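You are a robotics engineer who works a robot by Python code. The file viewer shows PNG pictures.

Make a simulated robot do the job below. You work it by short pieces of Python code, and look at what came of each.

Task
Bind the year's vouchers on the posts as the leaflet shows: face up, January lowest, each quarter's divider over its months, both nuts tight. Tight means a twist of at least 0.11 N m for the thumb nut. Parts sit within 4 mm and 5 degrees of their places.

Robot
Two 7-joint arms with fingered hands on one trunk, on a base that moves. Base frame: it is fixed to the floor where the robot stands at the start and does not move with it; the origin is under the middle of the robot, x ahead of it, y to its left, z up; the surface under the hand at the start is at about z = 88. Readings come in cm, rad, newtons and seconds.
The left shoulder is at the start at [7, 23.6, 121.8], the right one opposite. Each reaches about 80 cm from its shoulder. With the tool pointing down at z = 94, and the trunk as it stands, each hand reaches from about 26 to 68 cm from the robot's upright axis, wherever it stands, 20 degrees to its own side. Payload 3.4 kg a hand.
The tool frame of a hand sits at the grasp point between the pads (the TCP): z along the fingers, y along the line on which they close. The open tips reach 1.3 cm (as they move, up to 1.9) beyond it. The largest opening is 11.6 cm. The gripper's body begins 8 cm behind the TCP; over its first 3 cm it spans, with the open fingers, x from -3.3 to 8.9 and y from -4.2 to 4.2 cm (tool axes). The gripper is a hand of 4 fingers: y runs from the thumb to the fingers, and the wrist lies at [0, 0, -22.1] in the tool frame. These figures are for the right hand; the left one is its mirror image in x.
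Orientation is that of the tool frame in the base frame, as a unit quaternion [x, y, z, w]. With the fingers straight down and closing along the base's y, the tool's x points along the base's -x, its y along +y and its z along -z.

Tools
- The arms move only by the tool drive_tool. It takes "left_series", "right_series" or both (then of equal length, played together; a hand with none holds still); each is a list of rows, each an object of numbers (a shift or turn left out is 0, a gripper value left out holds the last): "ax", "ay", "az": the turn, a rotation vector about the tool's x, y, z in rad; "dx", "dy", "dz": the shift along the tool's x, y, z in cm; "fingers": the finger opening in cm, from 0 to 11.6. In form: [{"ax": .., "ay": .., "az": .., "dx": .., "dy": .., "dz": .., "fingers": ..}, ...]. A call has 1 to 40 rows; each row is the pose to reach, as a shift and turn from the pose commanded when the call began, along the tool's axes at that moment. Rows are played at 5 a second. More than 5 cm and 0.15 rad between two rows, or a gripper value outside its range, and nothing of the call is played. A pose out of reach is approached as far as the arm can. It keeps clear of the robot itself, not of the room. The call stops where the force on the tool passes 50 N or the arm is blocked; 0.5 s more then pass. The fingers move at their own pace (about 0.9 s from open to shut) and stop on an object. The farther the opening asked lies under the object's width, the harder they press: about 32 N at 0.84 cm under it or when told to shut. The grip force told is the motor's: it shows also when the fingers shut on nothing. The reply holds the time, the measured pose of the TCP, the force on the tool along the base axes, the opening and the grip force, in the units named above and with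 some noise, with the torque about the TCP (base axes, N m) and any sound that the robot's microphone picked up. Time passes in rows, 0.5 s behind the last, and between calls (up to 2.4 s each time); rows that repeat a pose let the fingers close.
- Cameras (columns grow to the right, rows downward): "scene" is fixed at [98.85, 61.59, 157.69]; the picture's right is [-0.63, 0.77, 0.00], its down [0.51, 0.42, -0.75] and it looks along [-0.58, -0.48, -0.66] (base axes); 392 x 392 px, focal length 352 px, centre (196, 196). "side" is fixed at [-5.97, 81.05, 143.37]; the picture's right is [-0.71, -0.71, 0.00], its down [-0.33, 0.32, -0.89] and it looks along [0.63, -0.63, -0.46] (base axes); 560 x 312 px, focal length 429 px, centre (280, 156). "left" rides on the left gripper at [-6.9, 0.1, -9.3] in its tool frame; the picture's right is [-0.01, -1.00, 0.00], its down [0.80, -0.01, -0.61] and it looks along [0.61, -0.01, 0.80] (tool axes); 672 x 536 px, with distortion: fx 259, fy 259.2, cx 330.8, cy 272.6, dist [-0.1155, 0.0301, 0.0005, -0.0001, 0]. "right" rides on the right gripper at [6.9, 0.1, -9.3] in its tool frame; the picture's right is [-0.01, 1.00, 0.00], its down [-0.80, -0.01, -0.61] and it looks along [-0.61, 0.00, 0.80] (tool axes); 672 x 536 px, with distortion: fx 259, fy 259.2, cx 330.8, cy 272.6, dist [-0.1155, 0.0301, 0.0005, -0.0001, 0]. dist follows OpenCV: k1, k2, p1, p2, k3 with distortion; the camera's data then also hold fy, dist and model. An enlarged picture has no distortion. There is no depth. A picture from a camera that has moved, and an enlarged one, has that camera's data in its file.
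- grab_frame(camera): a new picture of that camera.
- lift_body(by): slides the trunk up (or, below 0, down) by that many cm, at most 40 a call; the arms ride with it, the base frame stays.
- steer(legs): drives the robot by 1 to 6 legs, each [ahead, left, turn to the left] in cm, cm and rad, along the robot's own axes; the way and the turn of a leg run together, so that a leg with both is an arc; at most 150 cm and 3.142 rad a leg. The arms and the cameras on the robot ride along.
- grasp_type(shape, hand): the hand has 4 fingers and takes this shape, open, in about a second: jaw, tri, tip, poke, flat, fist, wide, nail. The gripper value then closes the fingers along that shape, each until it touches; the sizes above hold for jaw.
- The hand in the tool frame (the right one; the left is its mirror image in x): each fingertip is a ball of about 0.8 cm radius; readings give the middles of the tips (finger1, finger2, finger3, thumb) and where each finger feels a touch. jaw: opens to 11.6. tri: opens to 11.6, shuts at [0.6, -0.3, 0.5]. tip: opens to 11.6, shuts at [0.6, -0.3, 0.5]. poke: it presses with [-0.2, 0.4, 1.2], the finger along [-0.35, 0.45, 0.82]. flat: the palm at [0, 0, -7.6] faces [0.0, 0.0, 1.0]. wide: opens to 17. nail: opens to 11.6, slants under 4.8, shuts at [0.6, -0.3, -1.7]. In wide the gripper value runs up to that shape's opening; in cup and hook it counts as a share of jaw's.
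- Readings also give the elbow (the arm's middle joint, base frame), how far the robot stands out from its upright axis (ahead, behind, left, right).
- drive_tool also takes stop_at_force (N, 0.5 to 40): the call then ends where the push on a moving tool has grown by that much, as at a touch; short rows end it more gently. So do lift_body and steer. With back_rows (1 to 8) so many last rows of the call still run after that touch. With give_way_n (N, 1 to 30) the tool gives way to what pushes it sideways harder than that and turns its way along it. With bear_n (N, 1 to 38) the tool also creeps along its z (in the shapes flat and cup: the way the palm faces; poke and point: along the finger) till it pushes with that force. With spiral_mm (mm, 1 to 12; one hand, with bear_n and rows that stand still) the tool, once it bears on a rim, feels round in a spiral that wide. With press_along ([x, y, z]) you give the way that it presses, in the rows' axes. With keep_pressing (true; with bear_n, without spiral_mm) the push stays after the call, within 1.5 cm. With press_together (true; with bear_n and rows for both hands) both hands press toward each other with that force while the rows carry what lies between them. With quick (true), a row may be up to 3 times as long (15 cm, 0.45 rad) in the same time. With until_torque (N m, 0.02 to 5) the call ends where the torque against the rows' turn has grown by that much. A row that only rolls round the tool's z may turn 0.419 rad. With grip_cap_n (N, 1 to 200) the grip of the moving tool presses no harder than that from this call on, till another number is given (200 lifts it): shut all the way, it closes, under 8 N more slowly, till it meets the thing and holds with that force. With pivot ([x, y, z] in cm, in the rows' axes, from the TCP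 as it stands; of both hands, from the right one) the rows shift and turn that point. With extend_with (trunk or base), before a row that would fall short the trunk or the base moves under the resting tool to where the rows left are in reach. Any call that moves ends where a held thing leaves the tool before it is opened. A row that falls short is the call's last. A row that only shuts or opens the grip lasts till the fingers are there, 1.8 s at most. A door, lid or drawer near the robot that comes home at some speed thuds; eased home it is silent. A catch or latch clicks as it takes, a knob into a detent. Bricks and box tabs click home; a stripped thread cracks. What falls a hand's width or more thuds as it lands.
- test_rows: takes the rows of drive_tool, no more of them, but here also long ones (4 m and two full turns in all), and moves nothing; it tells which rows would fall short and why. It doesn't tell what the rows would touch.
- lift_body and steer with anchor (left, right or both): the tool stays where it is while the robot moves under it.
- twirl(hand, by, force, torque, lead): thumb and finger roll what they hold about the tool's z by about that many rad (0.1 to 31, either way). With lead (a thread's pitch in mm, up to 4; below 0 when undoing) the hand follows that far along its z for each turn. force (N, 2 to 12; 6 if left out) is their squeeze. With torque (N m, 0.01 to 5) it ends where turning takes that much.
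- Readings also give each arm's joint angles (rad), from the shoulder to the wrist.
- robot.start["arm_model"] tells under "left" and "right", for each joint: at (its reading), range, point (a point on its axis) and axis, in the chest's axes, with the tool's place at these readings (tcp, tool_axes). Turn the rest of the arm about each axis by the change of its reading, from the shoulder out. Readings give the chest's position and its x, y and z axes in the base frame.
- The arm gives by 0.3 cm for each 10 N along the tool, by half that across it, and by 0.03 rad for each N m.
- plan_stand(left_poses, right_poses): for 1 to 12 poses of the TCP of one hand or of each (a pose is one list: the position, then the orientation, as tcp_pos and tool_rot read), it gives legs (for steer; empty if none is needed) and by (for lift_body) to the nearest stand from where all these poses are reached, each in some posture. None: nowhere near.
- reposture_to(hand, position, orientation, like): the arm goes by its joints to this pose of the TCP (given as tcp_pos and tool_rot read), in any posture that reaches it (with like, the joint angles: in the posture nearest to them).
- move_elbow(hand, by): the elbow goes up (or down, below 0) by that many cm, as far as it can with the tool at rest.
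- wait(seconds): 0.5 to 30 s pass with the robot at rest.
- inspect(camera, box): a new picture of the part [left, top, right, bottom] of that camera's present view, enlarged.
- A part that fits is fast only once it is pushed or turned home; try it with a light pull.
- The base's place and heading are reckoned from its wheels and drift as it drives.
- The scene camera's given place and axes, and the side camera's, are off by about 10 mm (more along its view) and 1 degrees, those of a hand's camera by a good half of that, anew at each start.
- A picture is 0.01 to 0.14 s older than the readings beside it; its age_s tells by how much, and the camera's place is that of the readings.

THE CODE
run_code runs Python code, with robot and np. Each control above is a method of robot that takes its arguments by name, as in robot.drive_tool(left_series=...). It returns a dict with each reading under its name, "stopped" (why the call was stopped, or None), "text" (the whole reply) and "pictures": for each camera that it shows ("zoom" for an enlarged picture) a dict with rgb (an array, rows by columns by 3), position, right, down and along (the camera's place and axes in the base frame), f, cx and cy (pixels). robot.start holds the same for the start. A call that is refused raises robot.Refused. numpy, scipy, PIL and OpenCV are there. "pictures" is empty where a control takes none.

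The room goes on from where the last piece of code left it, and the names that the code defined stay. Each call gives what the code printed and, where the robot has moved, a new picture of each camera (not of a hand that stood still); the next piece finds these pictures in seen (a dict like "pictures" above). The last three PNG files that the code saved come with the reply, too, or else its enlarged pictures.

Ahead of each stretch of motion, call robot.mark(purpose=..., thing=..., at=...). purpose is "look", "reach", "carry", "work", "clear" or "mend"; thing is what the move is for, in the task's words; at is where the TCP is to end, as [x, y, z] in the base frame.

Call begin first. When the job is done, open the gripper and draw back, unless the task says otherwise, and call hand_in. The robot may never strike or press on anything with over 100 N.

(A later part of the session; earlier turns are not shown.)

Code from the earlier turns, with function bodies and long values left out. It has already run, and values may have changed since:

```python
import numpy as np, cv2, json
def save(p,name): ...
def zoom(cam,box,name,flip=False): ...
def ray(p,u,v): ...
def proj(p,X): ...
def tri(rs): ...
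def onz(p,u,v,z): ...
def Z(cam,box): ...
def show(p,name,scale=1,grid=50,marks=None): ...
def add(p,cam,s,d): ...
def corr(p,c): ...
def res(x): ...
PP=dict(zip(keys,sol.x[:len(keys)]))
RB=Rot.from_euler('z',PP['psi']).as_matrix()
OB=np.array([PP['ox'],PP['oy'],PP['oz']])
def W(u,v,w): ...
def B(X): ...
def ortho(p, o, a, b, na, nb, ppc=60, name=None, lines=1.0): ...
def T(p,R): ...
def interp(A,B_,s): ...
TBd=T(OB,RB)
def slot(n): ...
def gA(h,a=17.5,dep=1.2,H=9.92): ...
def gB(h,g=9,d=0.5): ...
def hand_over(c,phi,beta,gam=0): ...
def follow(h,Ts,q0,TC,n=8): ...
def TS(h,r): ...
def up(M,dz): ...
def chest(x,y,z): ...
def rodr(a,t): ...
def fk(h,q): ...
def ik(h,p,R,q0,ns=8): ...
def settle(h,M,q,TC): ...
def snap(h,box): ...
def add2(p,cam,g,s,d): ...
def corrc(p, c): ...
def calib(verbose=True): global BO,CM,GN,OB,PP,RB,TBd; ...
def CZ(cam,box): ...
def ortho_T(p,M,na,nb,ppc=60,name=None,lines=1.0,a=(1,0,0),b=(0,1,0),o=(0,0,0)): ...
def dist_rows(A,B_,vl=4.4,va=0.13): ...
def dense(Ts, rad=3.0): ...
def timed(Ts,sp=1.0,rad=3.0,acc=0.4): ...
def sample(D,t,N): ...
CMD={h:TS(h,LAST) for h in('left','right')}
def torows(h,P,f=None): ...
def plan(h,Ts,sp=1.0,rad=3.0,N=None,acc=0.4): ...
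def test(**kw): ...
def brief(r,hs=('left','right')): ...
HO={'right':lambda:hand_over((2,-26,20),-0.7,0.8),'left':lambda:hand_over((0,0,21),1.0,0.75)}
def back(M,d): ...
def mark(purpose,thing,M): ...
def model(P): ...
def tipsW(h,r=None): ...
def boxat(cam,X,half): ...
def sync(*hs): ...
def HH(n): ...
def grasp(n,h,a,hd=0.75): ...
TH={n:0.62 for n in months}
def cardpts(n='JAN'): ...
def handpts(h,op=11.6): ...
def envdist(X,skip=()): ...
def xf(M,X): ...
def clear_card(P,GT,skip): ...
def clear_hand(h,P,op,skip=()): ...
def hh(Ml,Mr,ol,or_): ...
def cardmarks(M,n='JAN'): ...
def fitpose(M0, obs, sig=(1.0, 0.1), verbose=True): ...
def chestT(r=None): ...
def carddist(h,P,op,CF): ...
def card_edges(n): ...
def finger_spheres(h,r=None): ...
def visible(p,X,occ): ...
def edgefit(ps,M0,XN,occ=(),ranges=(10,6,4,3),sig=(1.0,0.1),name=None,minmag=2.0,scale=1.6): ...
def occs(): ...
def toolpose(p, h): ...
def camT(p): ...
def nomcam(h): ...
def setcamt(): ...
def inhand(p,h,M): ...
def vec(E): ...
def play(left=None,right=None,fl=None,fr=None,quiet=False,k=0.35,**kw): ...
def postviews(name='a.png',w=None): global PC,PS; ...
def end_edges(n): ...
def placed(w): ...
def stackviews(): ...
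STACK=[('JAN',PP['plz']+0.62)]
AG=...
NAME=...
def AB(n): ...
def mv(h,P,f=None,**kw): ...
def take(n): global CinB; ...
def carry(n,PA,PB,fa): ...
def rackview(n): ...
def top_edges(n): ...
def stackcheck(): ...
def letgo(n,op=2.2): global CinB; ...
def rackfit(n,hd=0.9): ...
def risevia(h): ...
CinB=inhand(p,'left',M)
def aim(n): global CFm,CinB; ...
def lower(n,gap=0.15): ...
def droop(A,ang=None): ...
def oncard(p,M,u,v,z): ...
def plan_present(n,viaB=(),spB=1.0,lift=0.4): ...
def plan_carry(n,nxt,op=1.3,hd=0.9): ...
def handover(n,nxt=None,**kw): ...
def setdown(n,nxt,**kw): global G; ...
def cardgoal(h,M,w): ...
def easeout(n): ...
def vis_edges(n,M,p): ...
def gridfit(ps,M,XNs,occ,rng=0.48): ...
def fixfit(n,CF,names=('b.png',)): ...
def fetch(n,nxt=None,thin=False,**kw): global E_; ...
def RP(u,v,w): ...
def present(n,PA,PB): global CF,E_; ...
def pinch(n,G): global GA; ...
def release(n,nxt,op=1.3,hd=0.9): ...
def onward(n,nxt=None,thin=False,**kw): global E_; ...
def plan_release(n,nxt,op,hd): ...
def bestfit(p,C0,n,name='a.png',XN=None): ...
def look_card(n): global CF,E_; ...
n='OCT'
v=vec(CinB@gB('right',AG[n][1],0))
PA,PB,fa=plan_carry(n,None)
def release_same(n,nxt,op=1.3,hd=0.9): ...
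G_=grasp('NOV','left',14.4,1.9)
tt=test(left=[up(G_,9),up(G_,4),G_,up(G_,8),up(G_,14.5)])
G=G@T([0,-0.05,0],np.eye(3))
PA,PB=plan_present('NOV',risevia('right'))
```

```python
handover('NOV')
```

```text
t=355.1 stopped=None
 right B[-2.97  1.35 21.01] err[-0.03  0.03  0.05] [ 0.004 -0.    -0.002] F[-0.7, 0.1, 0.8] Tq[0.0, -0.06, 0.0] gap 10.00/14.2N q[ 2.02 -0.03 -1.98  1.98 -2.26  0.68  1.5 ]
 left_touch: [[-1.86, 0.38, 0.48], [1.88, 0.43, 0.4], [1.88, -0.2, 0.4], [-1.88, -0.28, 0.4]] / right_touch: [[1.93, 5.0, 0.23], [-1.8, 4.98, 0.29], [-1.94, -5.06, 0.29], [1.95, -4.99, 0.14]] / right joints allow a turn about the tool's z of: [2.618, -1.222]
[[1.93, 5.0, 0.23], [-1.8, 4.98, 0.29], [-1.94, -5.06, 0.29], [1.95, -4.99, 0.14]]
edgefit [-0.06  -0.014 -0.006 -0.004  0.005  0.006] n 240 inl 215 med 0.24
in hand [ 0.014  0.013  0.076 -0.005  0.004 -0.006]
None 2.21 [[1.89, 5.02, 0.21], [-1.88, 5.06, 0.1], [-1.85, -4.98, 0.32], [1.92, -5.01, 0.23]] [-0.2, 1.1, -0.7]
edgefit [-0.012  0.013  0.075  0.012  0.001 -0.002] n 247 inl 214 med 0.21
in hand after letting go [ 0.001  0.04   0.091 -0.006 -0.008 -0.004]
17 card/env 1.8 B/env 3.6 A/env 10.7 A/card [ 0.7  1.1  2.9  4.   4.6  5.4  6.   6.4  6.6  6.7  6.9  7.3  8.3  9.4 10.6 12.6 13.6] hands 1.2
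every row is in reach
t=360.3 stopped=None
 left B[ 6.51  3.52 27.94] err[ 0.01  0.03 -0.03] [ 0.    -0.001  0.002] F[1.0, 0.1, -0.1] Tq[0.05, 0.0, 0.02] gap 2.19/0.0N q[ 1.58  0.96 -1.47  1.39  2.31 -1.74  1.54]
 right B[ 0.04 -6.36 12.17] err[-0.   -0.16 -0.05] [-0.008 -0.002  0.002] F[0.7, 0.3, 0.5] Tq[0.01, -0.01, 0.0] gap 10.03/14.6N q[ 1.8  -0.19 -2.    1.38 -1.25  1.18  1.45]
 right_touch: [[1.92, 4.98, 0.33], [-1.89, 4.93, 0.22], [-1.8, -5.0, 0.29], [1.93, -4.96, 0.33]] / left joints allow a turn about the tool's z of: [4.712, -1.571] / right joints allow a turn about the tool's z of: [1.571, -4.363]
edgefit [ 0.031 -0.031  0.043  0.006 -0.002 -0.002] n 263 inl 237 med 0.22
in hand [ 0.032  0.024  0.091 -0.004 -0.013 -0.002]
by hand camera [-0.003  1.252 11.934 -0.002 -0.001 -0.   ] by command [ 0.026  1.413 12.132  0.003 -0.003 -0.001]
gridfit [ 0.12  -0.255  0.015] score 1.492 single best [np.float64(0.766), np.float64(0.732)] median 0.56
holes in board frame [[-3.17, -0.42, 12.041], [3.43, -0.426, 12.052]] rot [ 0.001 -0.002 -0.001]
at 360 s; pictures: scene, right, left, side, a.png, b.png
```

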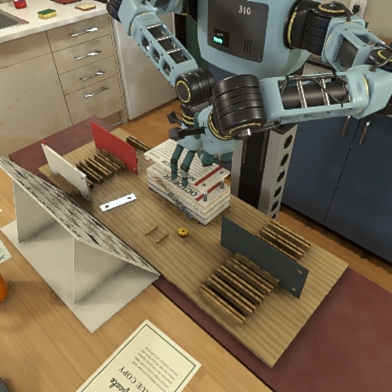

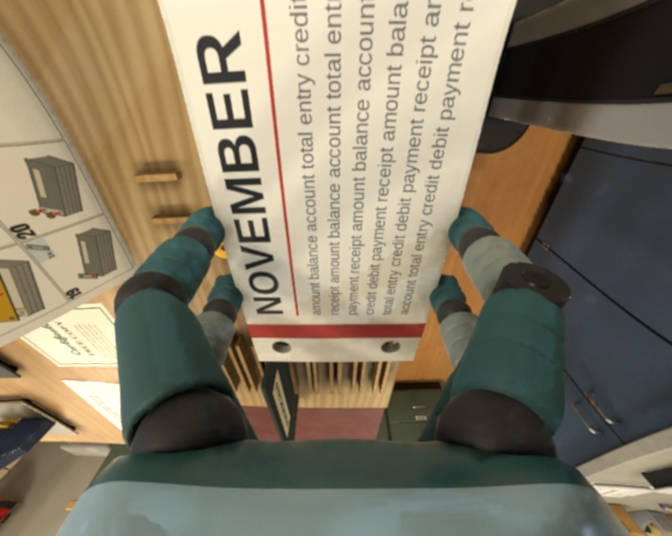

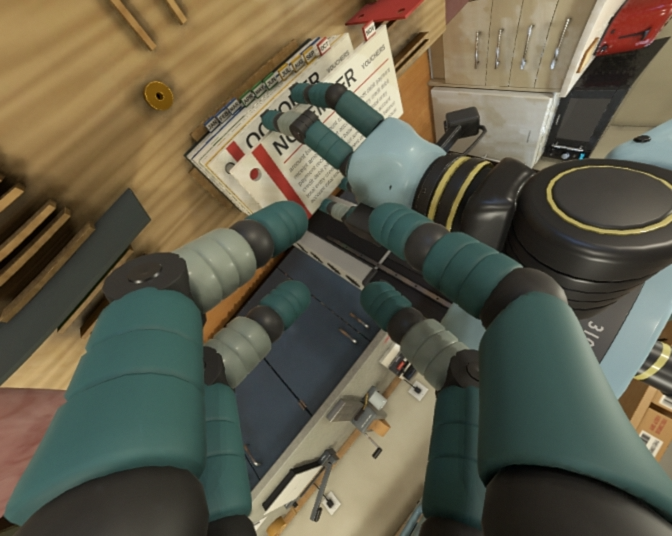

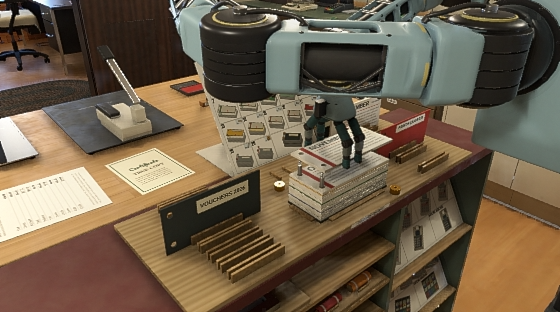

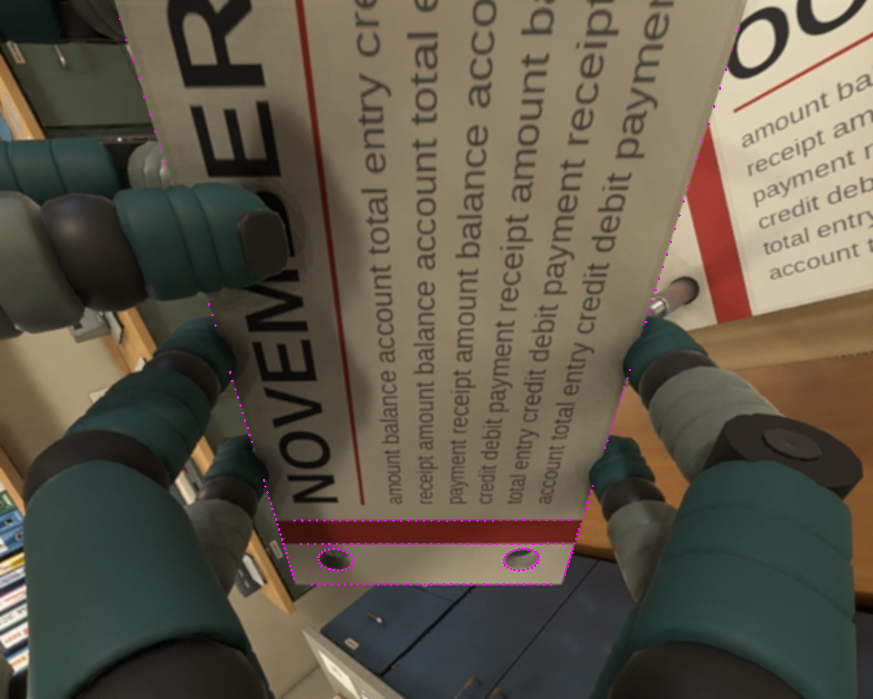

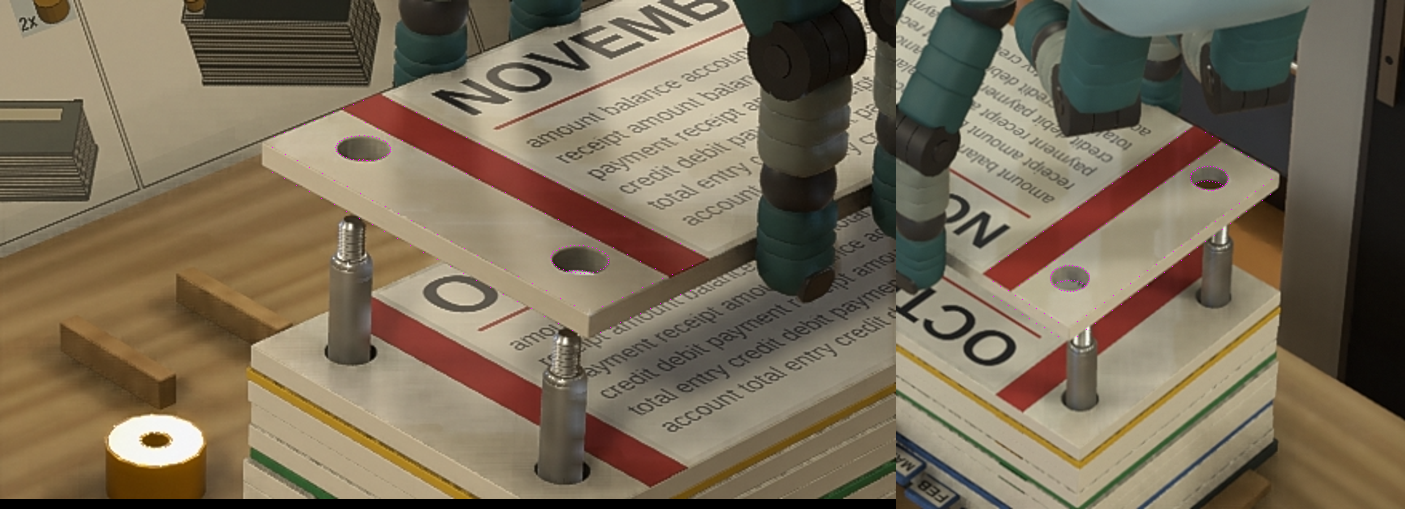

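```python
G_=grasp('DEC','right',14.4,1.9);tt=test(right=[up(G_,9),up(G_,4),G_,up(G_,8),up(G_,14.5)]);print(tt);assert tt.startswith('every')
setdown('NOV','DEC',op=2.0,hd=1.9)
print(vec(np.linalg.inv(CMD['right'])@G))
```

```text
every row is in reach
right fingertips at the last pose, as now bent (base frame): [[56.5, -22.3, 111.9], [56.7, -18.6, 112.0], [67.8, -19.3, 111.9], [67.6, -23.1, 111.9]]
lower to 7.96 gap 0.26 rows 9
t=362.2 stopped=stopped in row 7 (right hand): the force on the tool changed by as much as was asked; the commanded pose now lies on the row's line, as far along as the tool got
 right B[ 0.01 -5.85  9.96] err[0. 0. 0.] [0. 0. 0.] F[-0.3, -2.3, -1.1] Tq[-0.04, 0.0, -0.02] gap 10.03/14.1N q[ 1.75 -0.22 -2.03  1.33 -1.27  1.16  1.45]
 right_touch: [[1.98, 5.03, 0.27], [-1.97, 4.95, 0.26], [-1.87, -5.04, 0.25], [1.87, -4.99, 0.36]] / right joints allow a turn about the tool's z of: [1.571, -4.363] / stopped in row 7 (right hand): the force on the tool changed by as much as was asked; the commanded pose now lies on the row's line, as far along as the tool got
edgefit [ 0.    -0.018 -0.079 -0.009 -0.    -0.   ] n 254 inl 226 med 0.21
in hand [ 0.05   0.025  0.098 -0.004 -0.004 -0.002] on board [ 0.095  1.601  9.743 -0.012 -0.003 -0.001]
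Traceback (most recent call last):
  File "code115", line 2, in <module>
    setdown('NOV','DEC',op=2.0,hd=1.9)
    ~~~~~~~^^^^^^^^^^^^^^^^^^^^^^^^^^^
  File "code68", line 4, in setdown
    r=lower(n);assert not r['stopped']
                      ^^^^^^^^^^^^^^^^
AssertionError
at 362 s; pictures: scene, right, side, c.png
```

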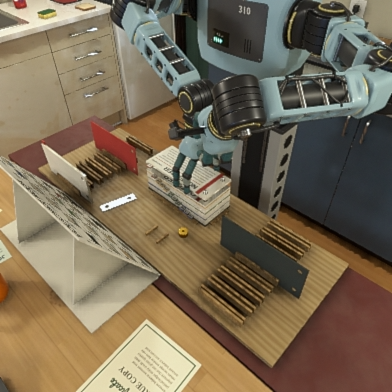

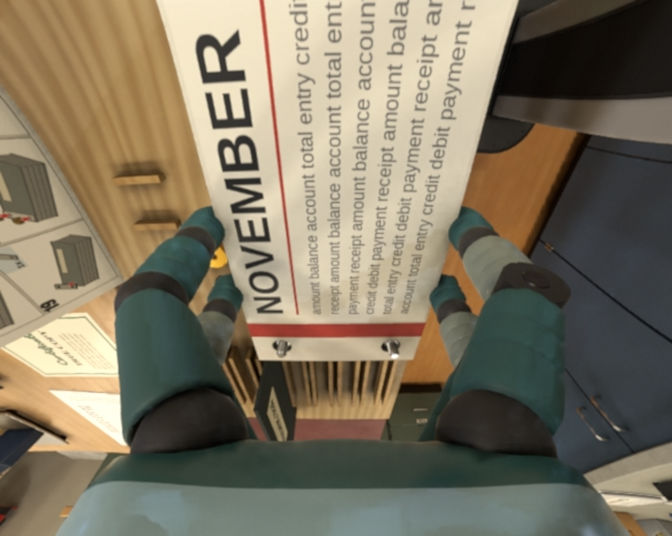

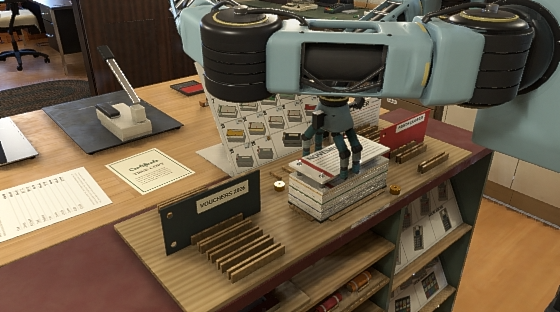

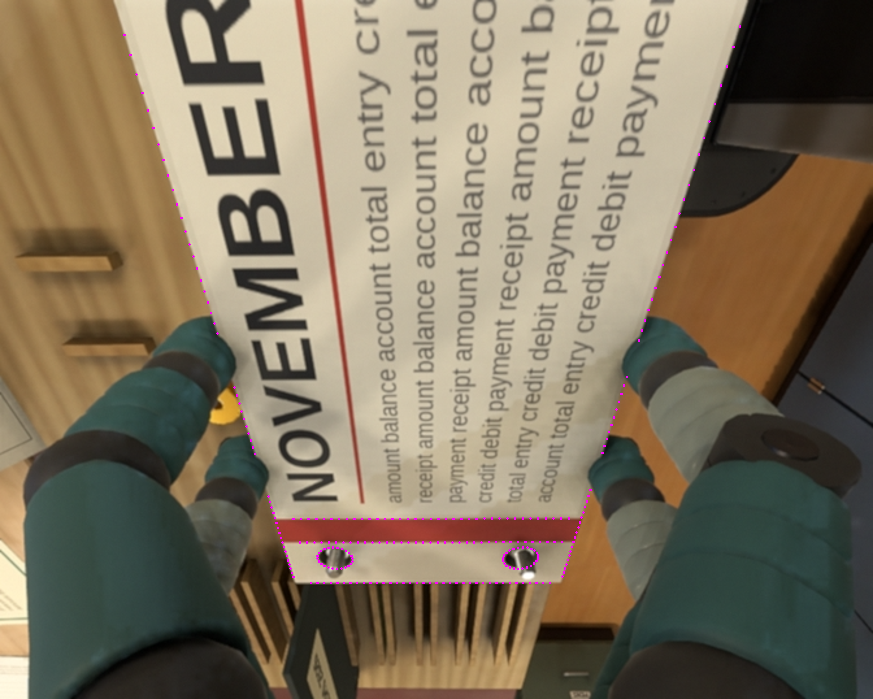

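```python
C0=CMD['right']@CinB;print(vec(np.linalg.inv(TBd)@C0))
CFf=fixfit('NOV',C0)
```

```text
[ 0.003  1.818  9.853 -0.002 -0.004 -0.002]
gridfit [ 0.075 -0.225 -0.15 ] score 1.499 single best [np.float64(0.753), np.float64(0.751)] median 0.684
holes in board frame [[-3.224, 0.099, 9.693], [3.376, 0.088, 9.718]] rot [-0.002 -0.004 -0.002]
at 362 s; pictures: b.png
```

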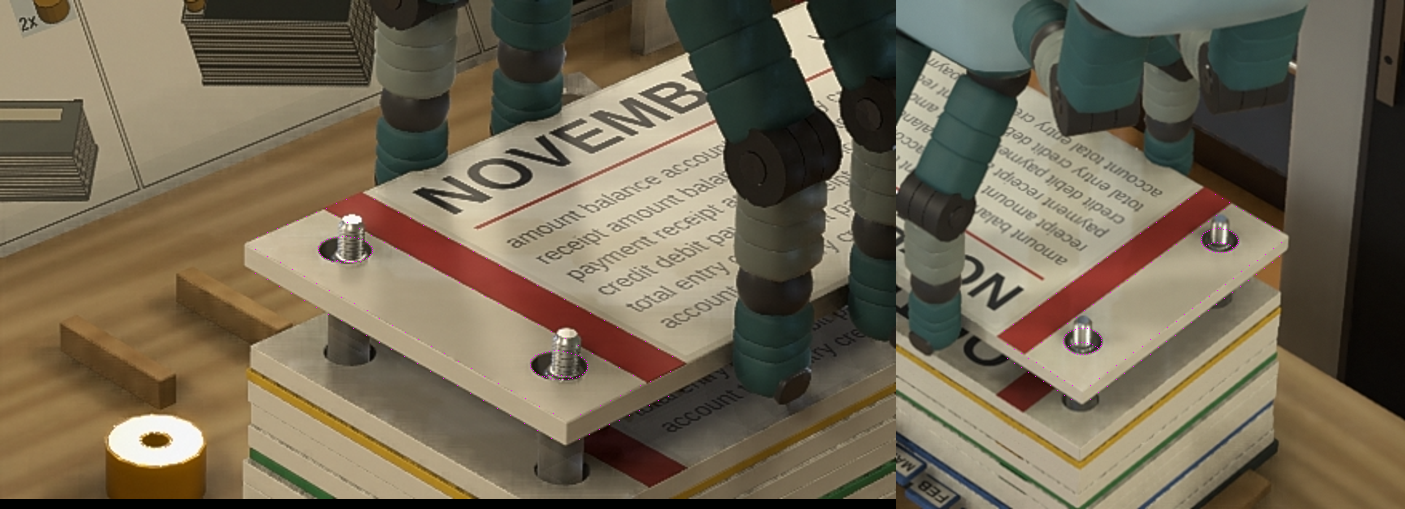

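```python
CFm=CFf.copy();CFm[:3,3]+=RB@[0,0.06,0]
r=mv('right',plan('right',[cardgoal('right',CFm,9.45),cardgoal('right',CFm,7.96)],0.12,rad=0.2),stop_at_force=4);assert not r['stopped']
p=CZ('right',[110,60,570,400]);M=edgefit([p],toolpose(p,'right')@CinB,card_edges('NOV'),occs());v=vec(np.linalg.inv(TBd)@M);print(v);assert np.abs(v[3:]).max()<0.04
release('NOV','DEC',op=2.0,hd=1.9);stackcheck();G=rackfit('DEC',1.9)
print(vec(np.linalg.inv(CMD['right'])@G))
```

```text
t=363.5 stopped=None
 right B[-0.24 -5.99  8.2 ] err[-0.17  0.08 -0.  ] [ 0.005  0.004 -0.002] F[0.3, -0.5, -0.3] Tq[0.04, -0.04, 0.0] gap 9.93/14.0N q[ 1.71 -0.22 -2.05  1.32 -1.29  1.12  1.45]
 right_touch: [[1.86, 5.03, 0.33], [-1.96, 5.01, 0.25], [-1.84, -5.02, 0.28], [1.73, -4.96, 0.31]] / right joints allow a turn about the tool's z of: [1.571, -4.363]
edgefit [-0.015  0.003 -0.018 -0.004 -0.007  0.002] n 256 inl 239 med 0.25
[-0.182  1.484  8.038  0.001 -0.003 -0.   ]
23 4 every row is in reach B/env [3.4 3.9 5.9 9.5 9.3 5.9 4.4 6.  4.3 3.  2.5 2.6 1.3 0.7 0.7 0.7 0.7 0.7 0.7 0.7 0.7 0.7 0.7] A/env 11.9 hands [ 3.7  4.1  5.8  8.3 11.  13.7 16.2 17.8 20.2 22.3 24.9 27.  27.1 26.6 25.5 23.8 22.2 20.7 19.5 18.5 17.7 17.3 17.2]
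t=370.5 stopped=None
 left B[  1.14 -20.39  25.77] err[-0.11  0.03 -0.04] [0.004 0.    0.001] F[-0.4, 0.3, -0.4] Tq[0.04, 0.0, 0.05] gap 11.54/0.1N q[ 1.67  0.66 -1.61  2.38  0.94 -1.17  1.18]
 right B[ 19.91 -42.06  11.92] err[ 0.02 -0.14 -0.17] [ 0.006  0.    -0.002] F[0.2, -0.2, 0.2] Tq[0.01, 0.01, -0.01] gap 1.99/0.1N q[ 1.71  0.51 -2.07  1.06 -1.24  1.25  0.47]
 left joints allow a turn about the tool's z of: [6.283, -2.967] / right joints allow a turn about the tool's z of: [2.618, -3.491]
edgefit [-0.131 -0.029 -0.026  0.    -0.001  0.001] n 426 inl 400 med 0.03
NOV centre off [-0.12 -0.03  7.97] expected top 8.0 rot [ 0.    -0.001  0.001]
edgefit [ 0.02  -0.     0.175  0.     0.    -0.   ] n 150 inl 146 med 0.25
top edge in tool frame [-0.22  0.11  1.85]
 by command [-0.05  0.01  2.06]
[ 0.     0.106  3.541 -0.     0.    -0.   ]
at 371 s; pictures: scene, right, left, side, a.png, b.png, c.png
```

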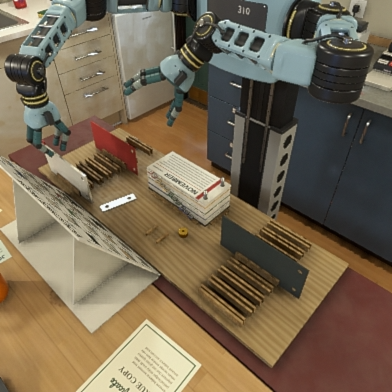

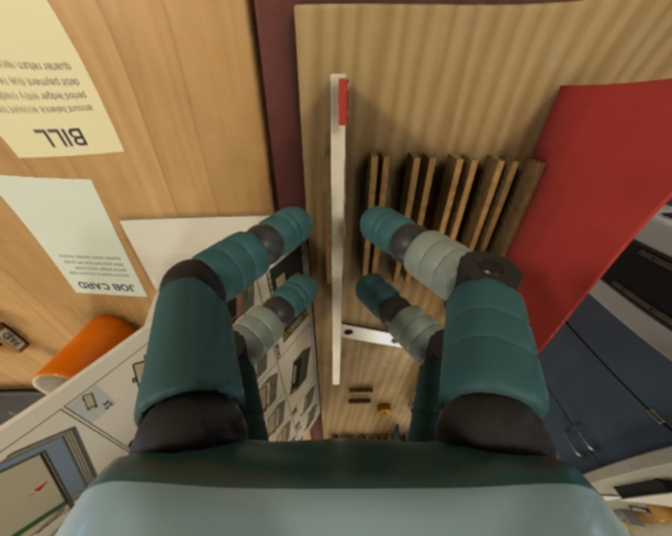

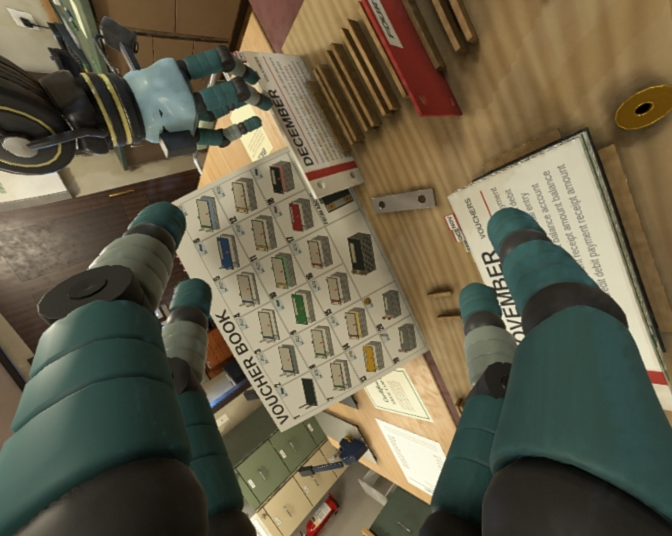

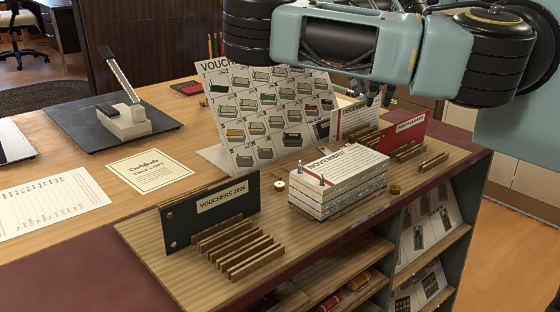

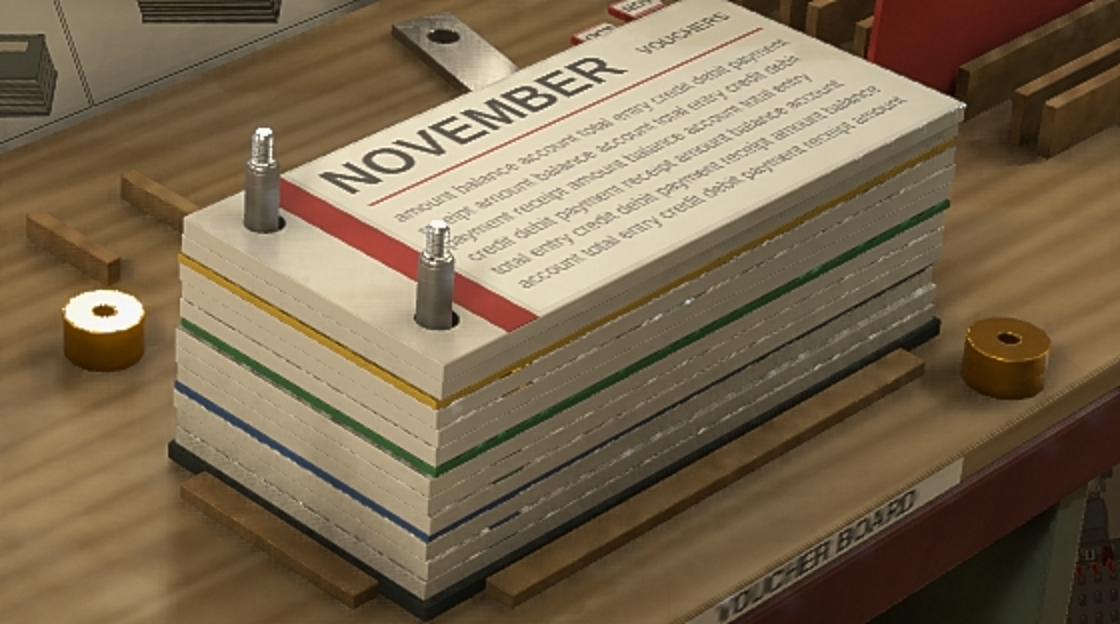

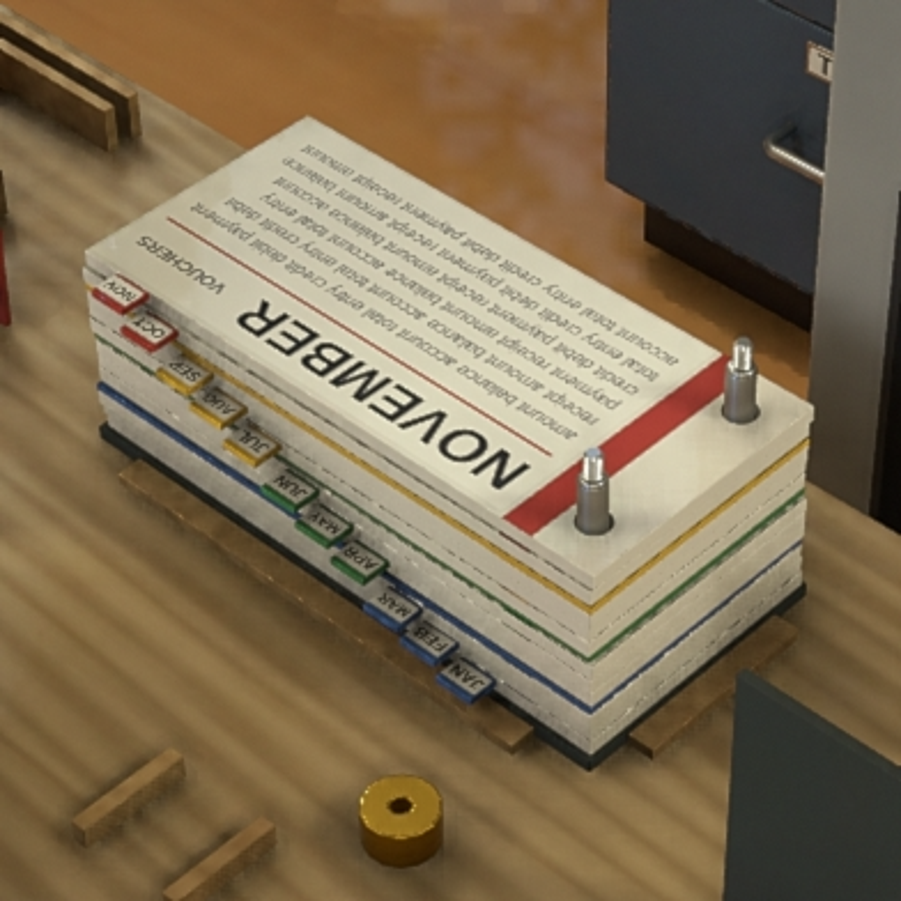

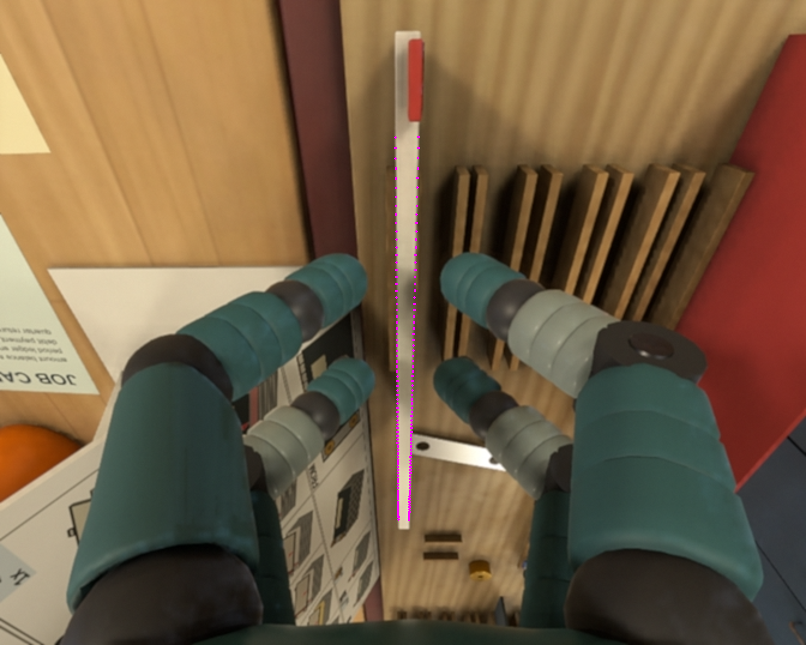

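```python
pinch('DEC',G);easeout('DEC')
```

```text
t=373.9 stopped=None
 right B[ 19.76 -41.91   8.53] err[-0.03  0.04  0.02] [ 0.004 -0.001  0.   ] F[-0.3, -0.6, -0.3] Tq[0.03, -0.01, 0.03] gap 0.26/32.1N q[ 1.65  0.5  -2.08  1.04 -1.25  1.2   0.47]
 right_touch: [[1.93, 0.25, 0.41], [-1.89, 0.39, 0.4], [-1.94, -0.36, 0.51], [1.81, -0.44, 0.47]] / right joints allow a turn about the tool's z of: [2.618, -3.491]
grip in card [  3.529 -14.417   0.114]
t=375.6 stopped=None
 right B[ 19.74 -42.05  11.32] err[-0.04 -0.11  0.  ] [ 0.001  0.001 -0.003] F[0.4, 0.0, -1.1] Tq[0.0, 0.01, -0.05] gap 0.26/32.4N q[ 1.7   0.52 -2.07  1.08 -1.25  1.25  0.48]
 right_touch: [[1.94, 0.12, 0.38], [-1.89, 0.28, 0.36], [-1.99, -0.35, 0.46], [1.85, -0.28, 0.39]] / right joints allow a turn about the tool's z of: [2.618, -3.491]
at 376 s; pictures: scene, right, side, c.png
```

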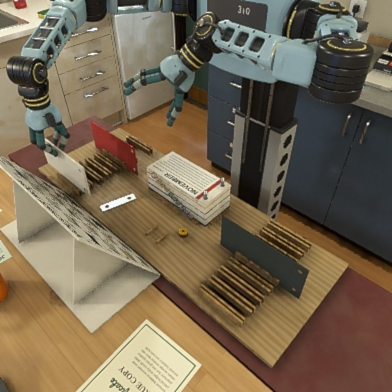

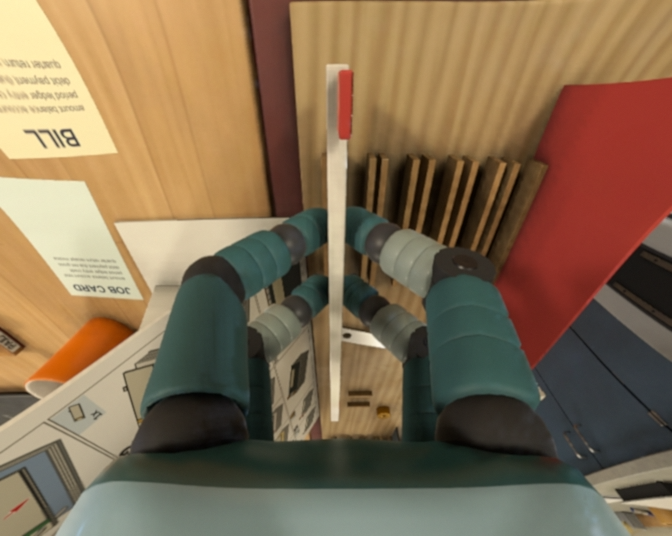

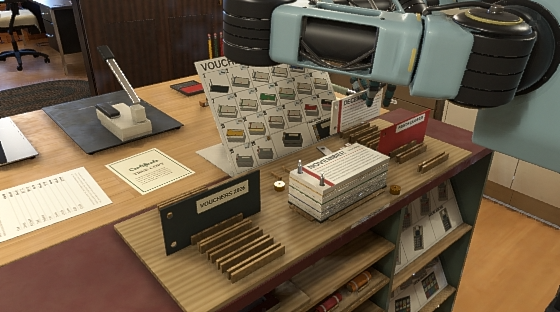

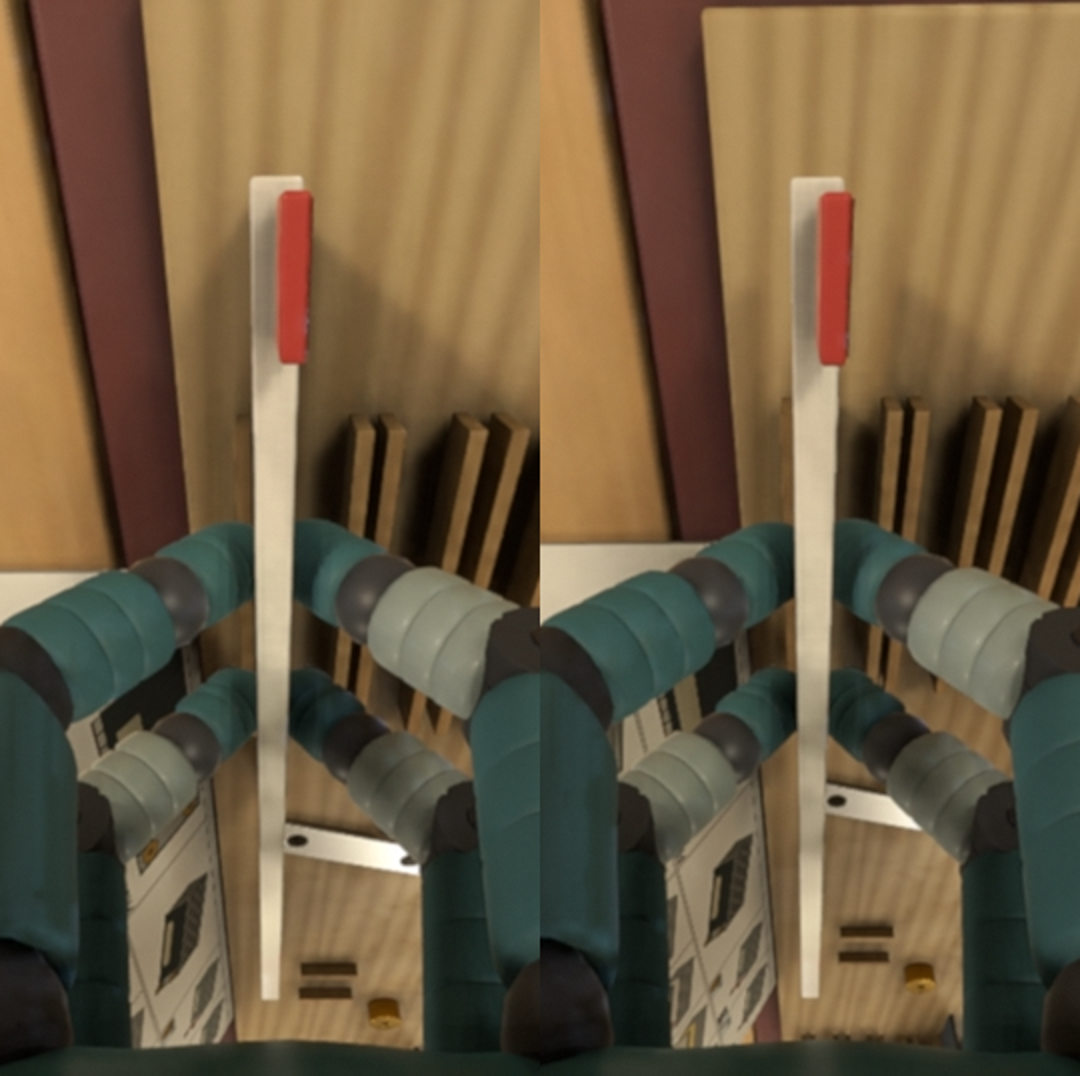

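```python
def _pc(n,nxt,op=2.2,hd=1.9):
    A,Bh=AB(n);GT=np.linalg.inv(CinB);tgt=placed(PP['ph']+TH[n]/2+1.0)
    wa=[back(CMD[A],6)];spa=[0.7]
    if nxt and AB(nxt)[0]==A:
        G=grasp(nxt,A,AG[nxt][0],hd);wa+=[up(G,7+hd),up(G,1.7+hd)];spa+=[1,0.5]
    PA=plan(A,wa,spa,rad=3)
    PB=[CMD[Bh]]*3+plan(Bh,[up(tgt,4)@GT,tgt@GT],[1,0.5],rad=3)
    N=max(len(PA),len(PB));PA+=[PA[-1]]*(N-len(PA));PB+=[PB[-1]]*(N-len(PB))
    print(N,'card/env',clear_card(PB,GT,[]).min().round(1),'card low',round(min((xf(M@CinB,cardpts())[:,2].min()-OB[2]) for M in PB),1),'B/env',clear_hand(Bh,PB,10).min().round(1),'A/env',clear_hand(A,PA,2.2).min().round(1),
      'A/card',np.array([carddist(A,[Ma],2.2,Mb@CinB)[0] for Ma,Mb in zip(PA,PB)]).round(1),
      'hands',min((hh(Ma,Mb,3,10) if A=='left' else hh(Mb,Ma,10,3)) for Ma,Mb in zip(PA,PB)).round(1))
    return PA,PB,None
onward('DEC','Q4',op=2.2,hd=1.9)
```

```text
15 card/env, B/env, B/card, hands [4.  8.2 1.3 1.1] every row is in reach
t=379.8 stopped=None
 left B[  4.32 -22.97  21.59] err[ 0.08 -0.03 -0.09] [-0.001 -0.     0.002] F[0.1, 0.4, 0.6] Tq[0.01, 0.01, -0.03] gap 11.54/0.0N q[ 1.56  0.56 -1.69  2.23  0.74 -1.09  1.2 ]
 right B[  3.03 -30.96  22.38] err[-0.14 -0.14 -0.08] [-0.001 -0.     0.008] F[-0.1, -0.1, -0.9] Tq[-0.04, -0.01, -0.04] gap 0.28/32.1N q[ 1.77  0.69 -1.96  1.41 -0.6   1.56  1.26]
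 right_touch: [[1.93, 0.29, 0.45], [-1.93, 0.32, 0.37], [-1.88, -0.37, 0.48], [1.74, -0.27, 0.25]] / left joints allow a turn about the tool's z of: [6.109, -2.967] / right joints allow a turn about the tool's z of: [1.92, -4.538]
266 [236, 236, 236, 235, 235, 235, 234, 188, 184, 182, 179, 178, 159, 158, 157, 157, 156, 154, 154, 138, 119, 98, 97, 81, 73, 67, 62]
edgefit [ 0.     0.001 -0.     0.    -0.    -0.   ] n 262 inl 236 med 0.26
move in [-0.114 -0.466  2.121 -0.006  0.003 -0.025]
t=382.0 stopped=None
 left B[  5.16 -23.76  19.93] err[0.04 0.05 0.1 ] [-0.002 -0.005  0.004] F[-0.8, 1.2, 0.1] Tq[0.0, -0.02, 0.0] gap 10.01/14.3N q[ 1.5   0.53 -1.7   2.18  0.67 -1.08  1.23]
 left_touch: [[-1.94, 4.97, 0.33], [1.91, 4.98, 0.34], [1.87, -5.02, 0.38], [-1.87, -4.98, 0.32]] / right_touch: [[1.88, 0.34, 0.4], [-1.9, 0.33, 0.38], [-1.89, -0.24, 0.39], [1.85, -0.26, 0.4]] / left joints allow a turn about the tool's z of: [5.934, -2.967]
[[-1.94, 4.97, 0.33], [1.91, 4.98, 0.34], [1.87, -5.02, 0.38], [-1.87, -4.98, 0.32]]
edgefit [ 0.117 -0.001 -0.121 -0.007  0.012 -0.006] n 240 inl 196 med 0.27
in hand [-0.001  0.069  0.17   0.012 -0.007  0.006]
None 2.29 [[-1.87, 4.97, 0.34], [1.89, 4.99, 0.3], [1.87, -5.0, 0.36], [-1.92, -5.02, 0.3]] [-0.2, -0.5, 0.4]
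edgefit [-0.001 -0.    -0.     0.002  0.     0.   ] n 242 inl 206 med 0.27
in hand after letting go [-0.001  0.07   0.182  0.013 -0.005  0.006]
15 card/env 1.8 card low 12.1 B/env 3.7 A/env 1.1 A/card [ 0.5  1.2  2.4  2.5  2.3  2.5  2.9  5.2  8.2 11.5 14.6 17.  18.3 18.6 18.6] hands 1.2
t=386.8 stopped=None
 left B[ 0.02 -6.13 12.26] err[ 0.09  0.07 -0.05] [-0.     0.     0.003] F[0.7, -0.4, -0.1] Tq[0.06, 0.01, 0.01] gap 10.04/14.3N q[ 1.52  0.76 -1.72  2.06  1.44 -1.43  1.33]
 right B[  3.6  -41.96  12.39] err[ 0.19 -0.04  0.3 ] [-0.004  0.001  0.   ] F[-0.1, 0.3, -0.1] Tq[0.0, 0.03, -0.05] gap 2.30/0.0N q[ 1.92  0.98 -2.17  1.98 -1.52  1.22  0.94]
 left_touch: [[-1.88, 4.98, 0.19], [1.91, 5.08, 0.26], [1.95, -5.08, 0.33], [-1.92, -4.97, 0.33]] / left joints allow a turn about the tool's z of: [4.189, -1.745] / right joints allow a turn about the tool's z of: [2.094, -3.84]
edgefit [ 0.031  0.013  0.026  0.005 -0.001 -0.   ] n 253 inl 228 med 0.25
in hand [0.011 0.098 0.199 0.011 0.    0.006]
by hand camera [ 0.155  1.593 12.125  0.005 -0.001  0.001] by command [ 0.056  1.538 12.133  0.005 -0.001  0.001]
gridfit [-0.09 -0.03  0.03] score 1.529 single best [np.float64(0.771), np.float64(0.763)] median 0.602
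holes in board frame [[-3.283, 0.032, 12.148], [3.317, 0.038, 12.155]] rot [ 0.005 -0.001  0.001]
at 387 s; pictures: scene, right, left, side, a.png, b.png
```

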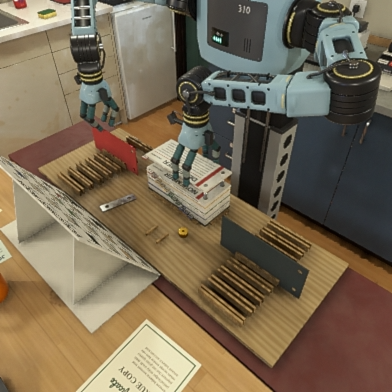

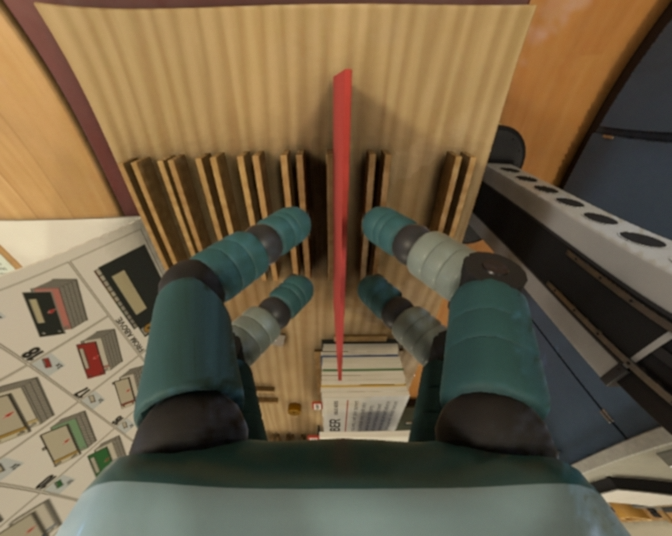

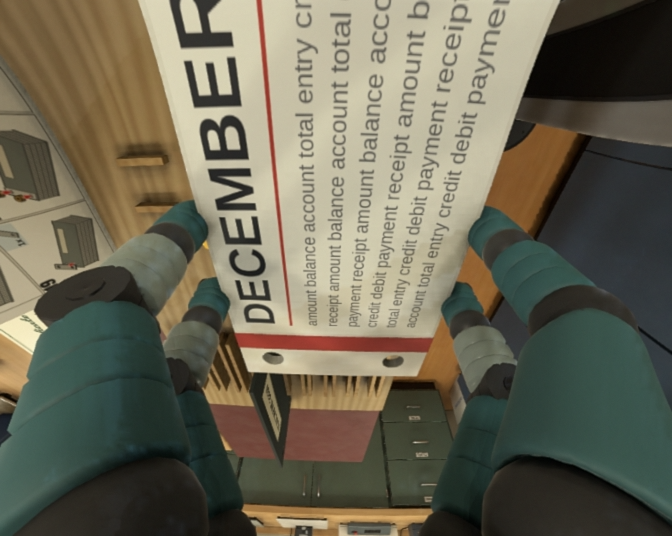

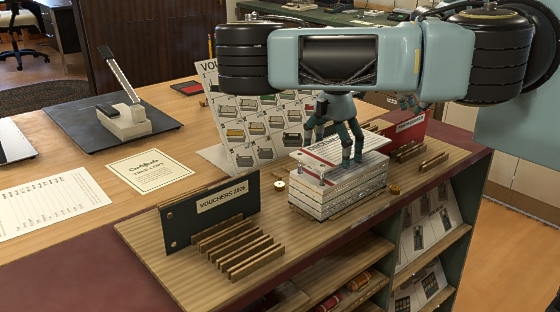

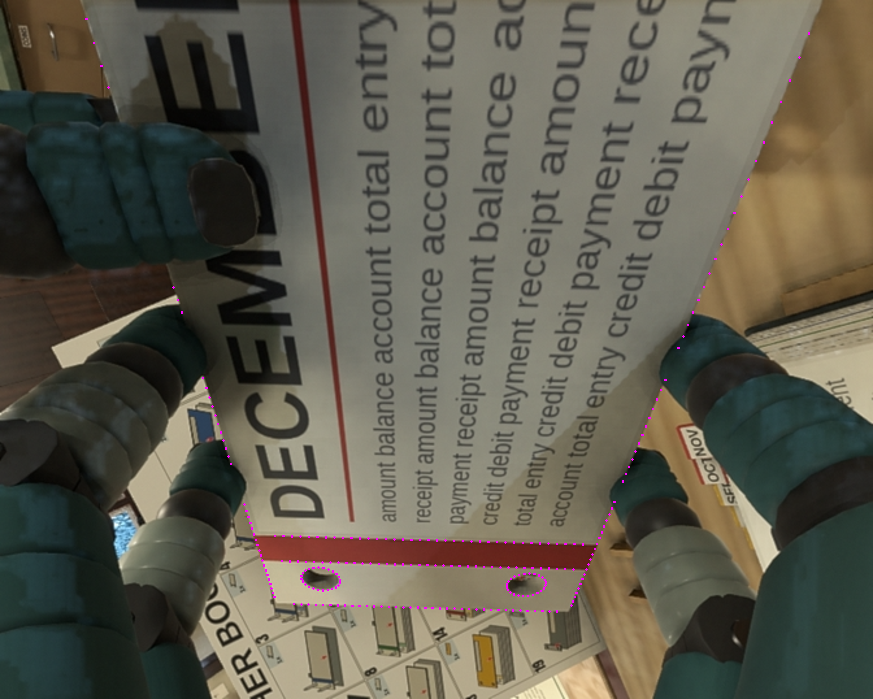

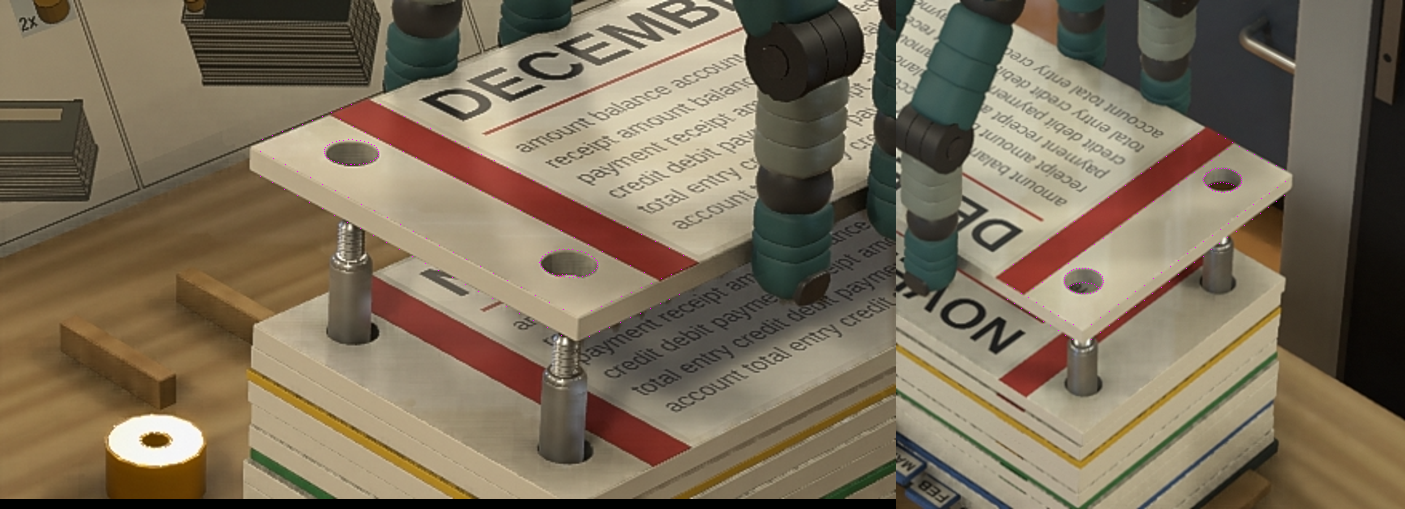

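```python
setdown('DEC','Q4',op=2.2,hd=1.9)
print(vec(np.linalg.inv(CMD['right'])@G), vec(np.linalg.inv(CMD['right'])@grasp('Q4','right',14.4,1.9)))
```

```text
lower to 8.45 gap 0.15 rows 8
t=389.1 stopped=None
 left B[-0.18 -6.25  8.62] err[-0.1   0.02 -0.  ] [0.003 0.    0.003] F[-1.3, 0.4, 1.3] Tq[0.03, 0.07, 0.01] gap 10.04/14.7N q[ 1.44  0.74 -1.76  2.02  1.35 -1.37  1.33]
 left_touch: [[-1.9, 5.03, 0.28], [1.83, 4.94, 0.33], [1.9, -5.0, 0.28], [-1.9, -4.95, 0.34]] / left joints allow a turn about the tool's z of: [4.363, -1.745]
edgefit [-0.007  0.     0.006 -0.     0.    -0.   ] n 253 inl 233 med 0.24
in hand [0.011 0.09  0.192 0.011 0.    0.007] on board [0.103 1.45  8.314 0.003 0.001 0.001]
edgefit [-0.008  0.001  0.004 -0.     0.001  0.   ] n 253 inl 234 med 0.24
edgefit [ 0.016 -0.136 -0.033  0.001 -0.001  0.002] n 364 inl 333 med 0.23
DEC centre off [ 0.04 -0.14  8.56] expected top 8.6 rot [ 0.001 -0.001  0.002]
edgefit [  -6.361   -0.001 -654.973   -0.      -0.      -0.066] n 167 inl 167 med 0.07
top edge in tool frame [ -2.53   5.21 657.21]
 by command [-0.02  0.07  2.23]
[ 0.     5.211  3.705  0.    -0.    -0.   ] [-0.019  0.065  3.705  0.    -0.001  0.   ]
at 390 s; pictures: scene, left, side, a.png, b.png, c.png
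```

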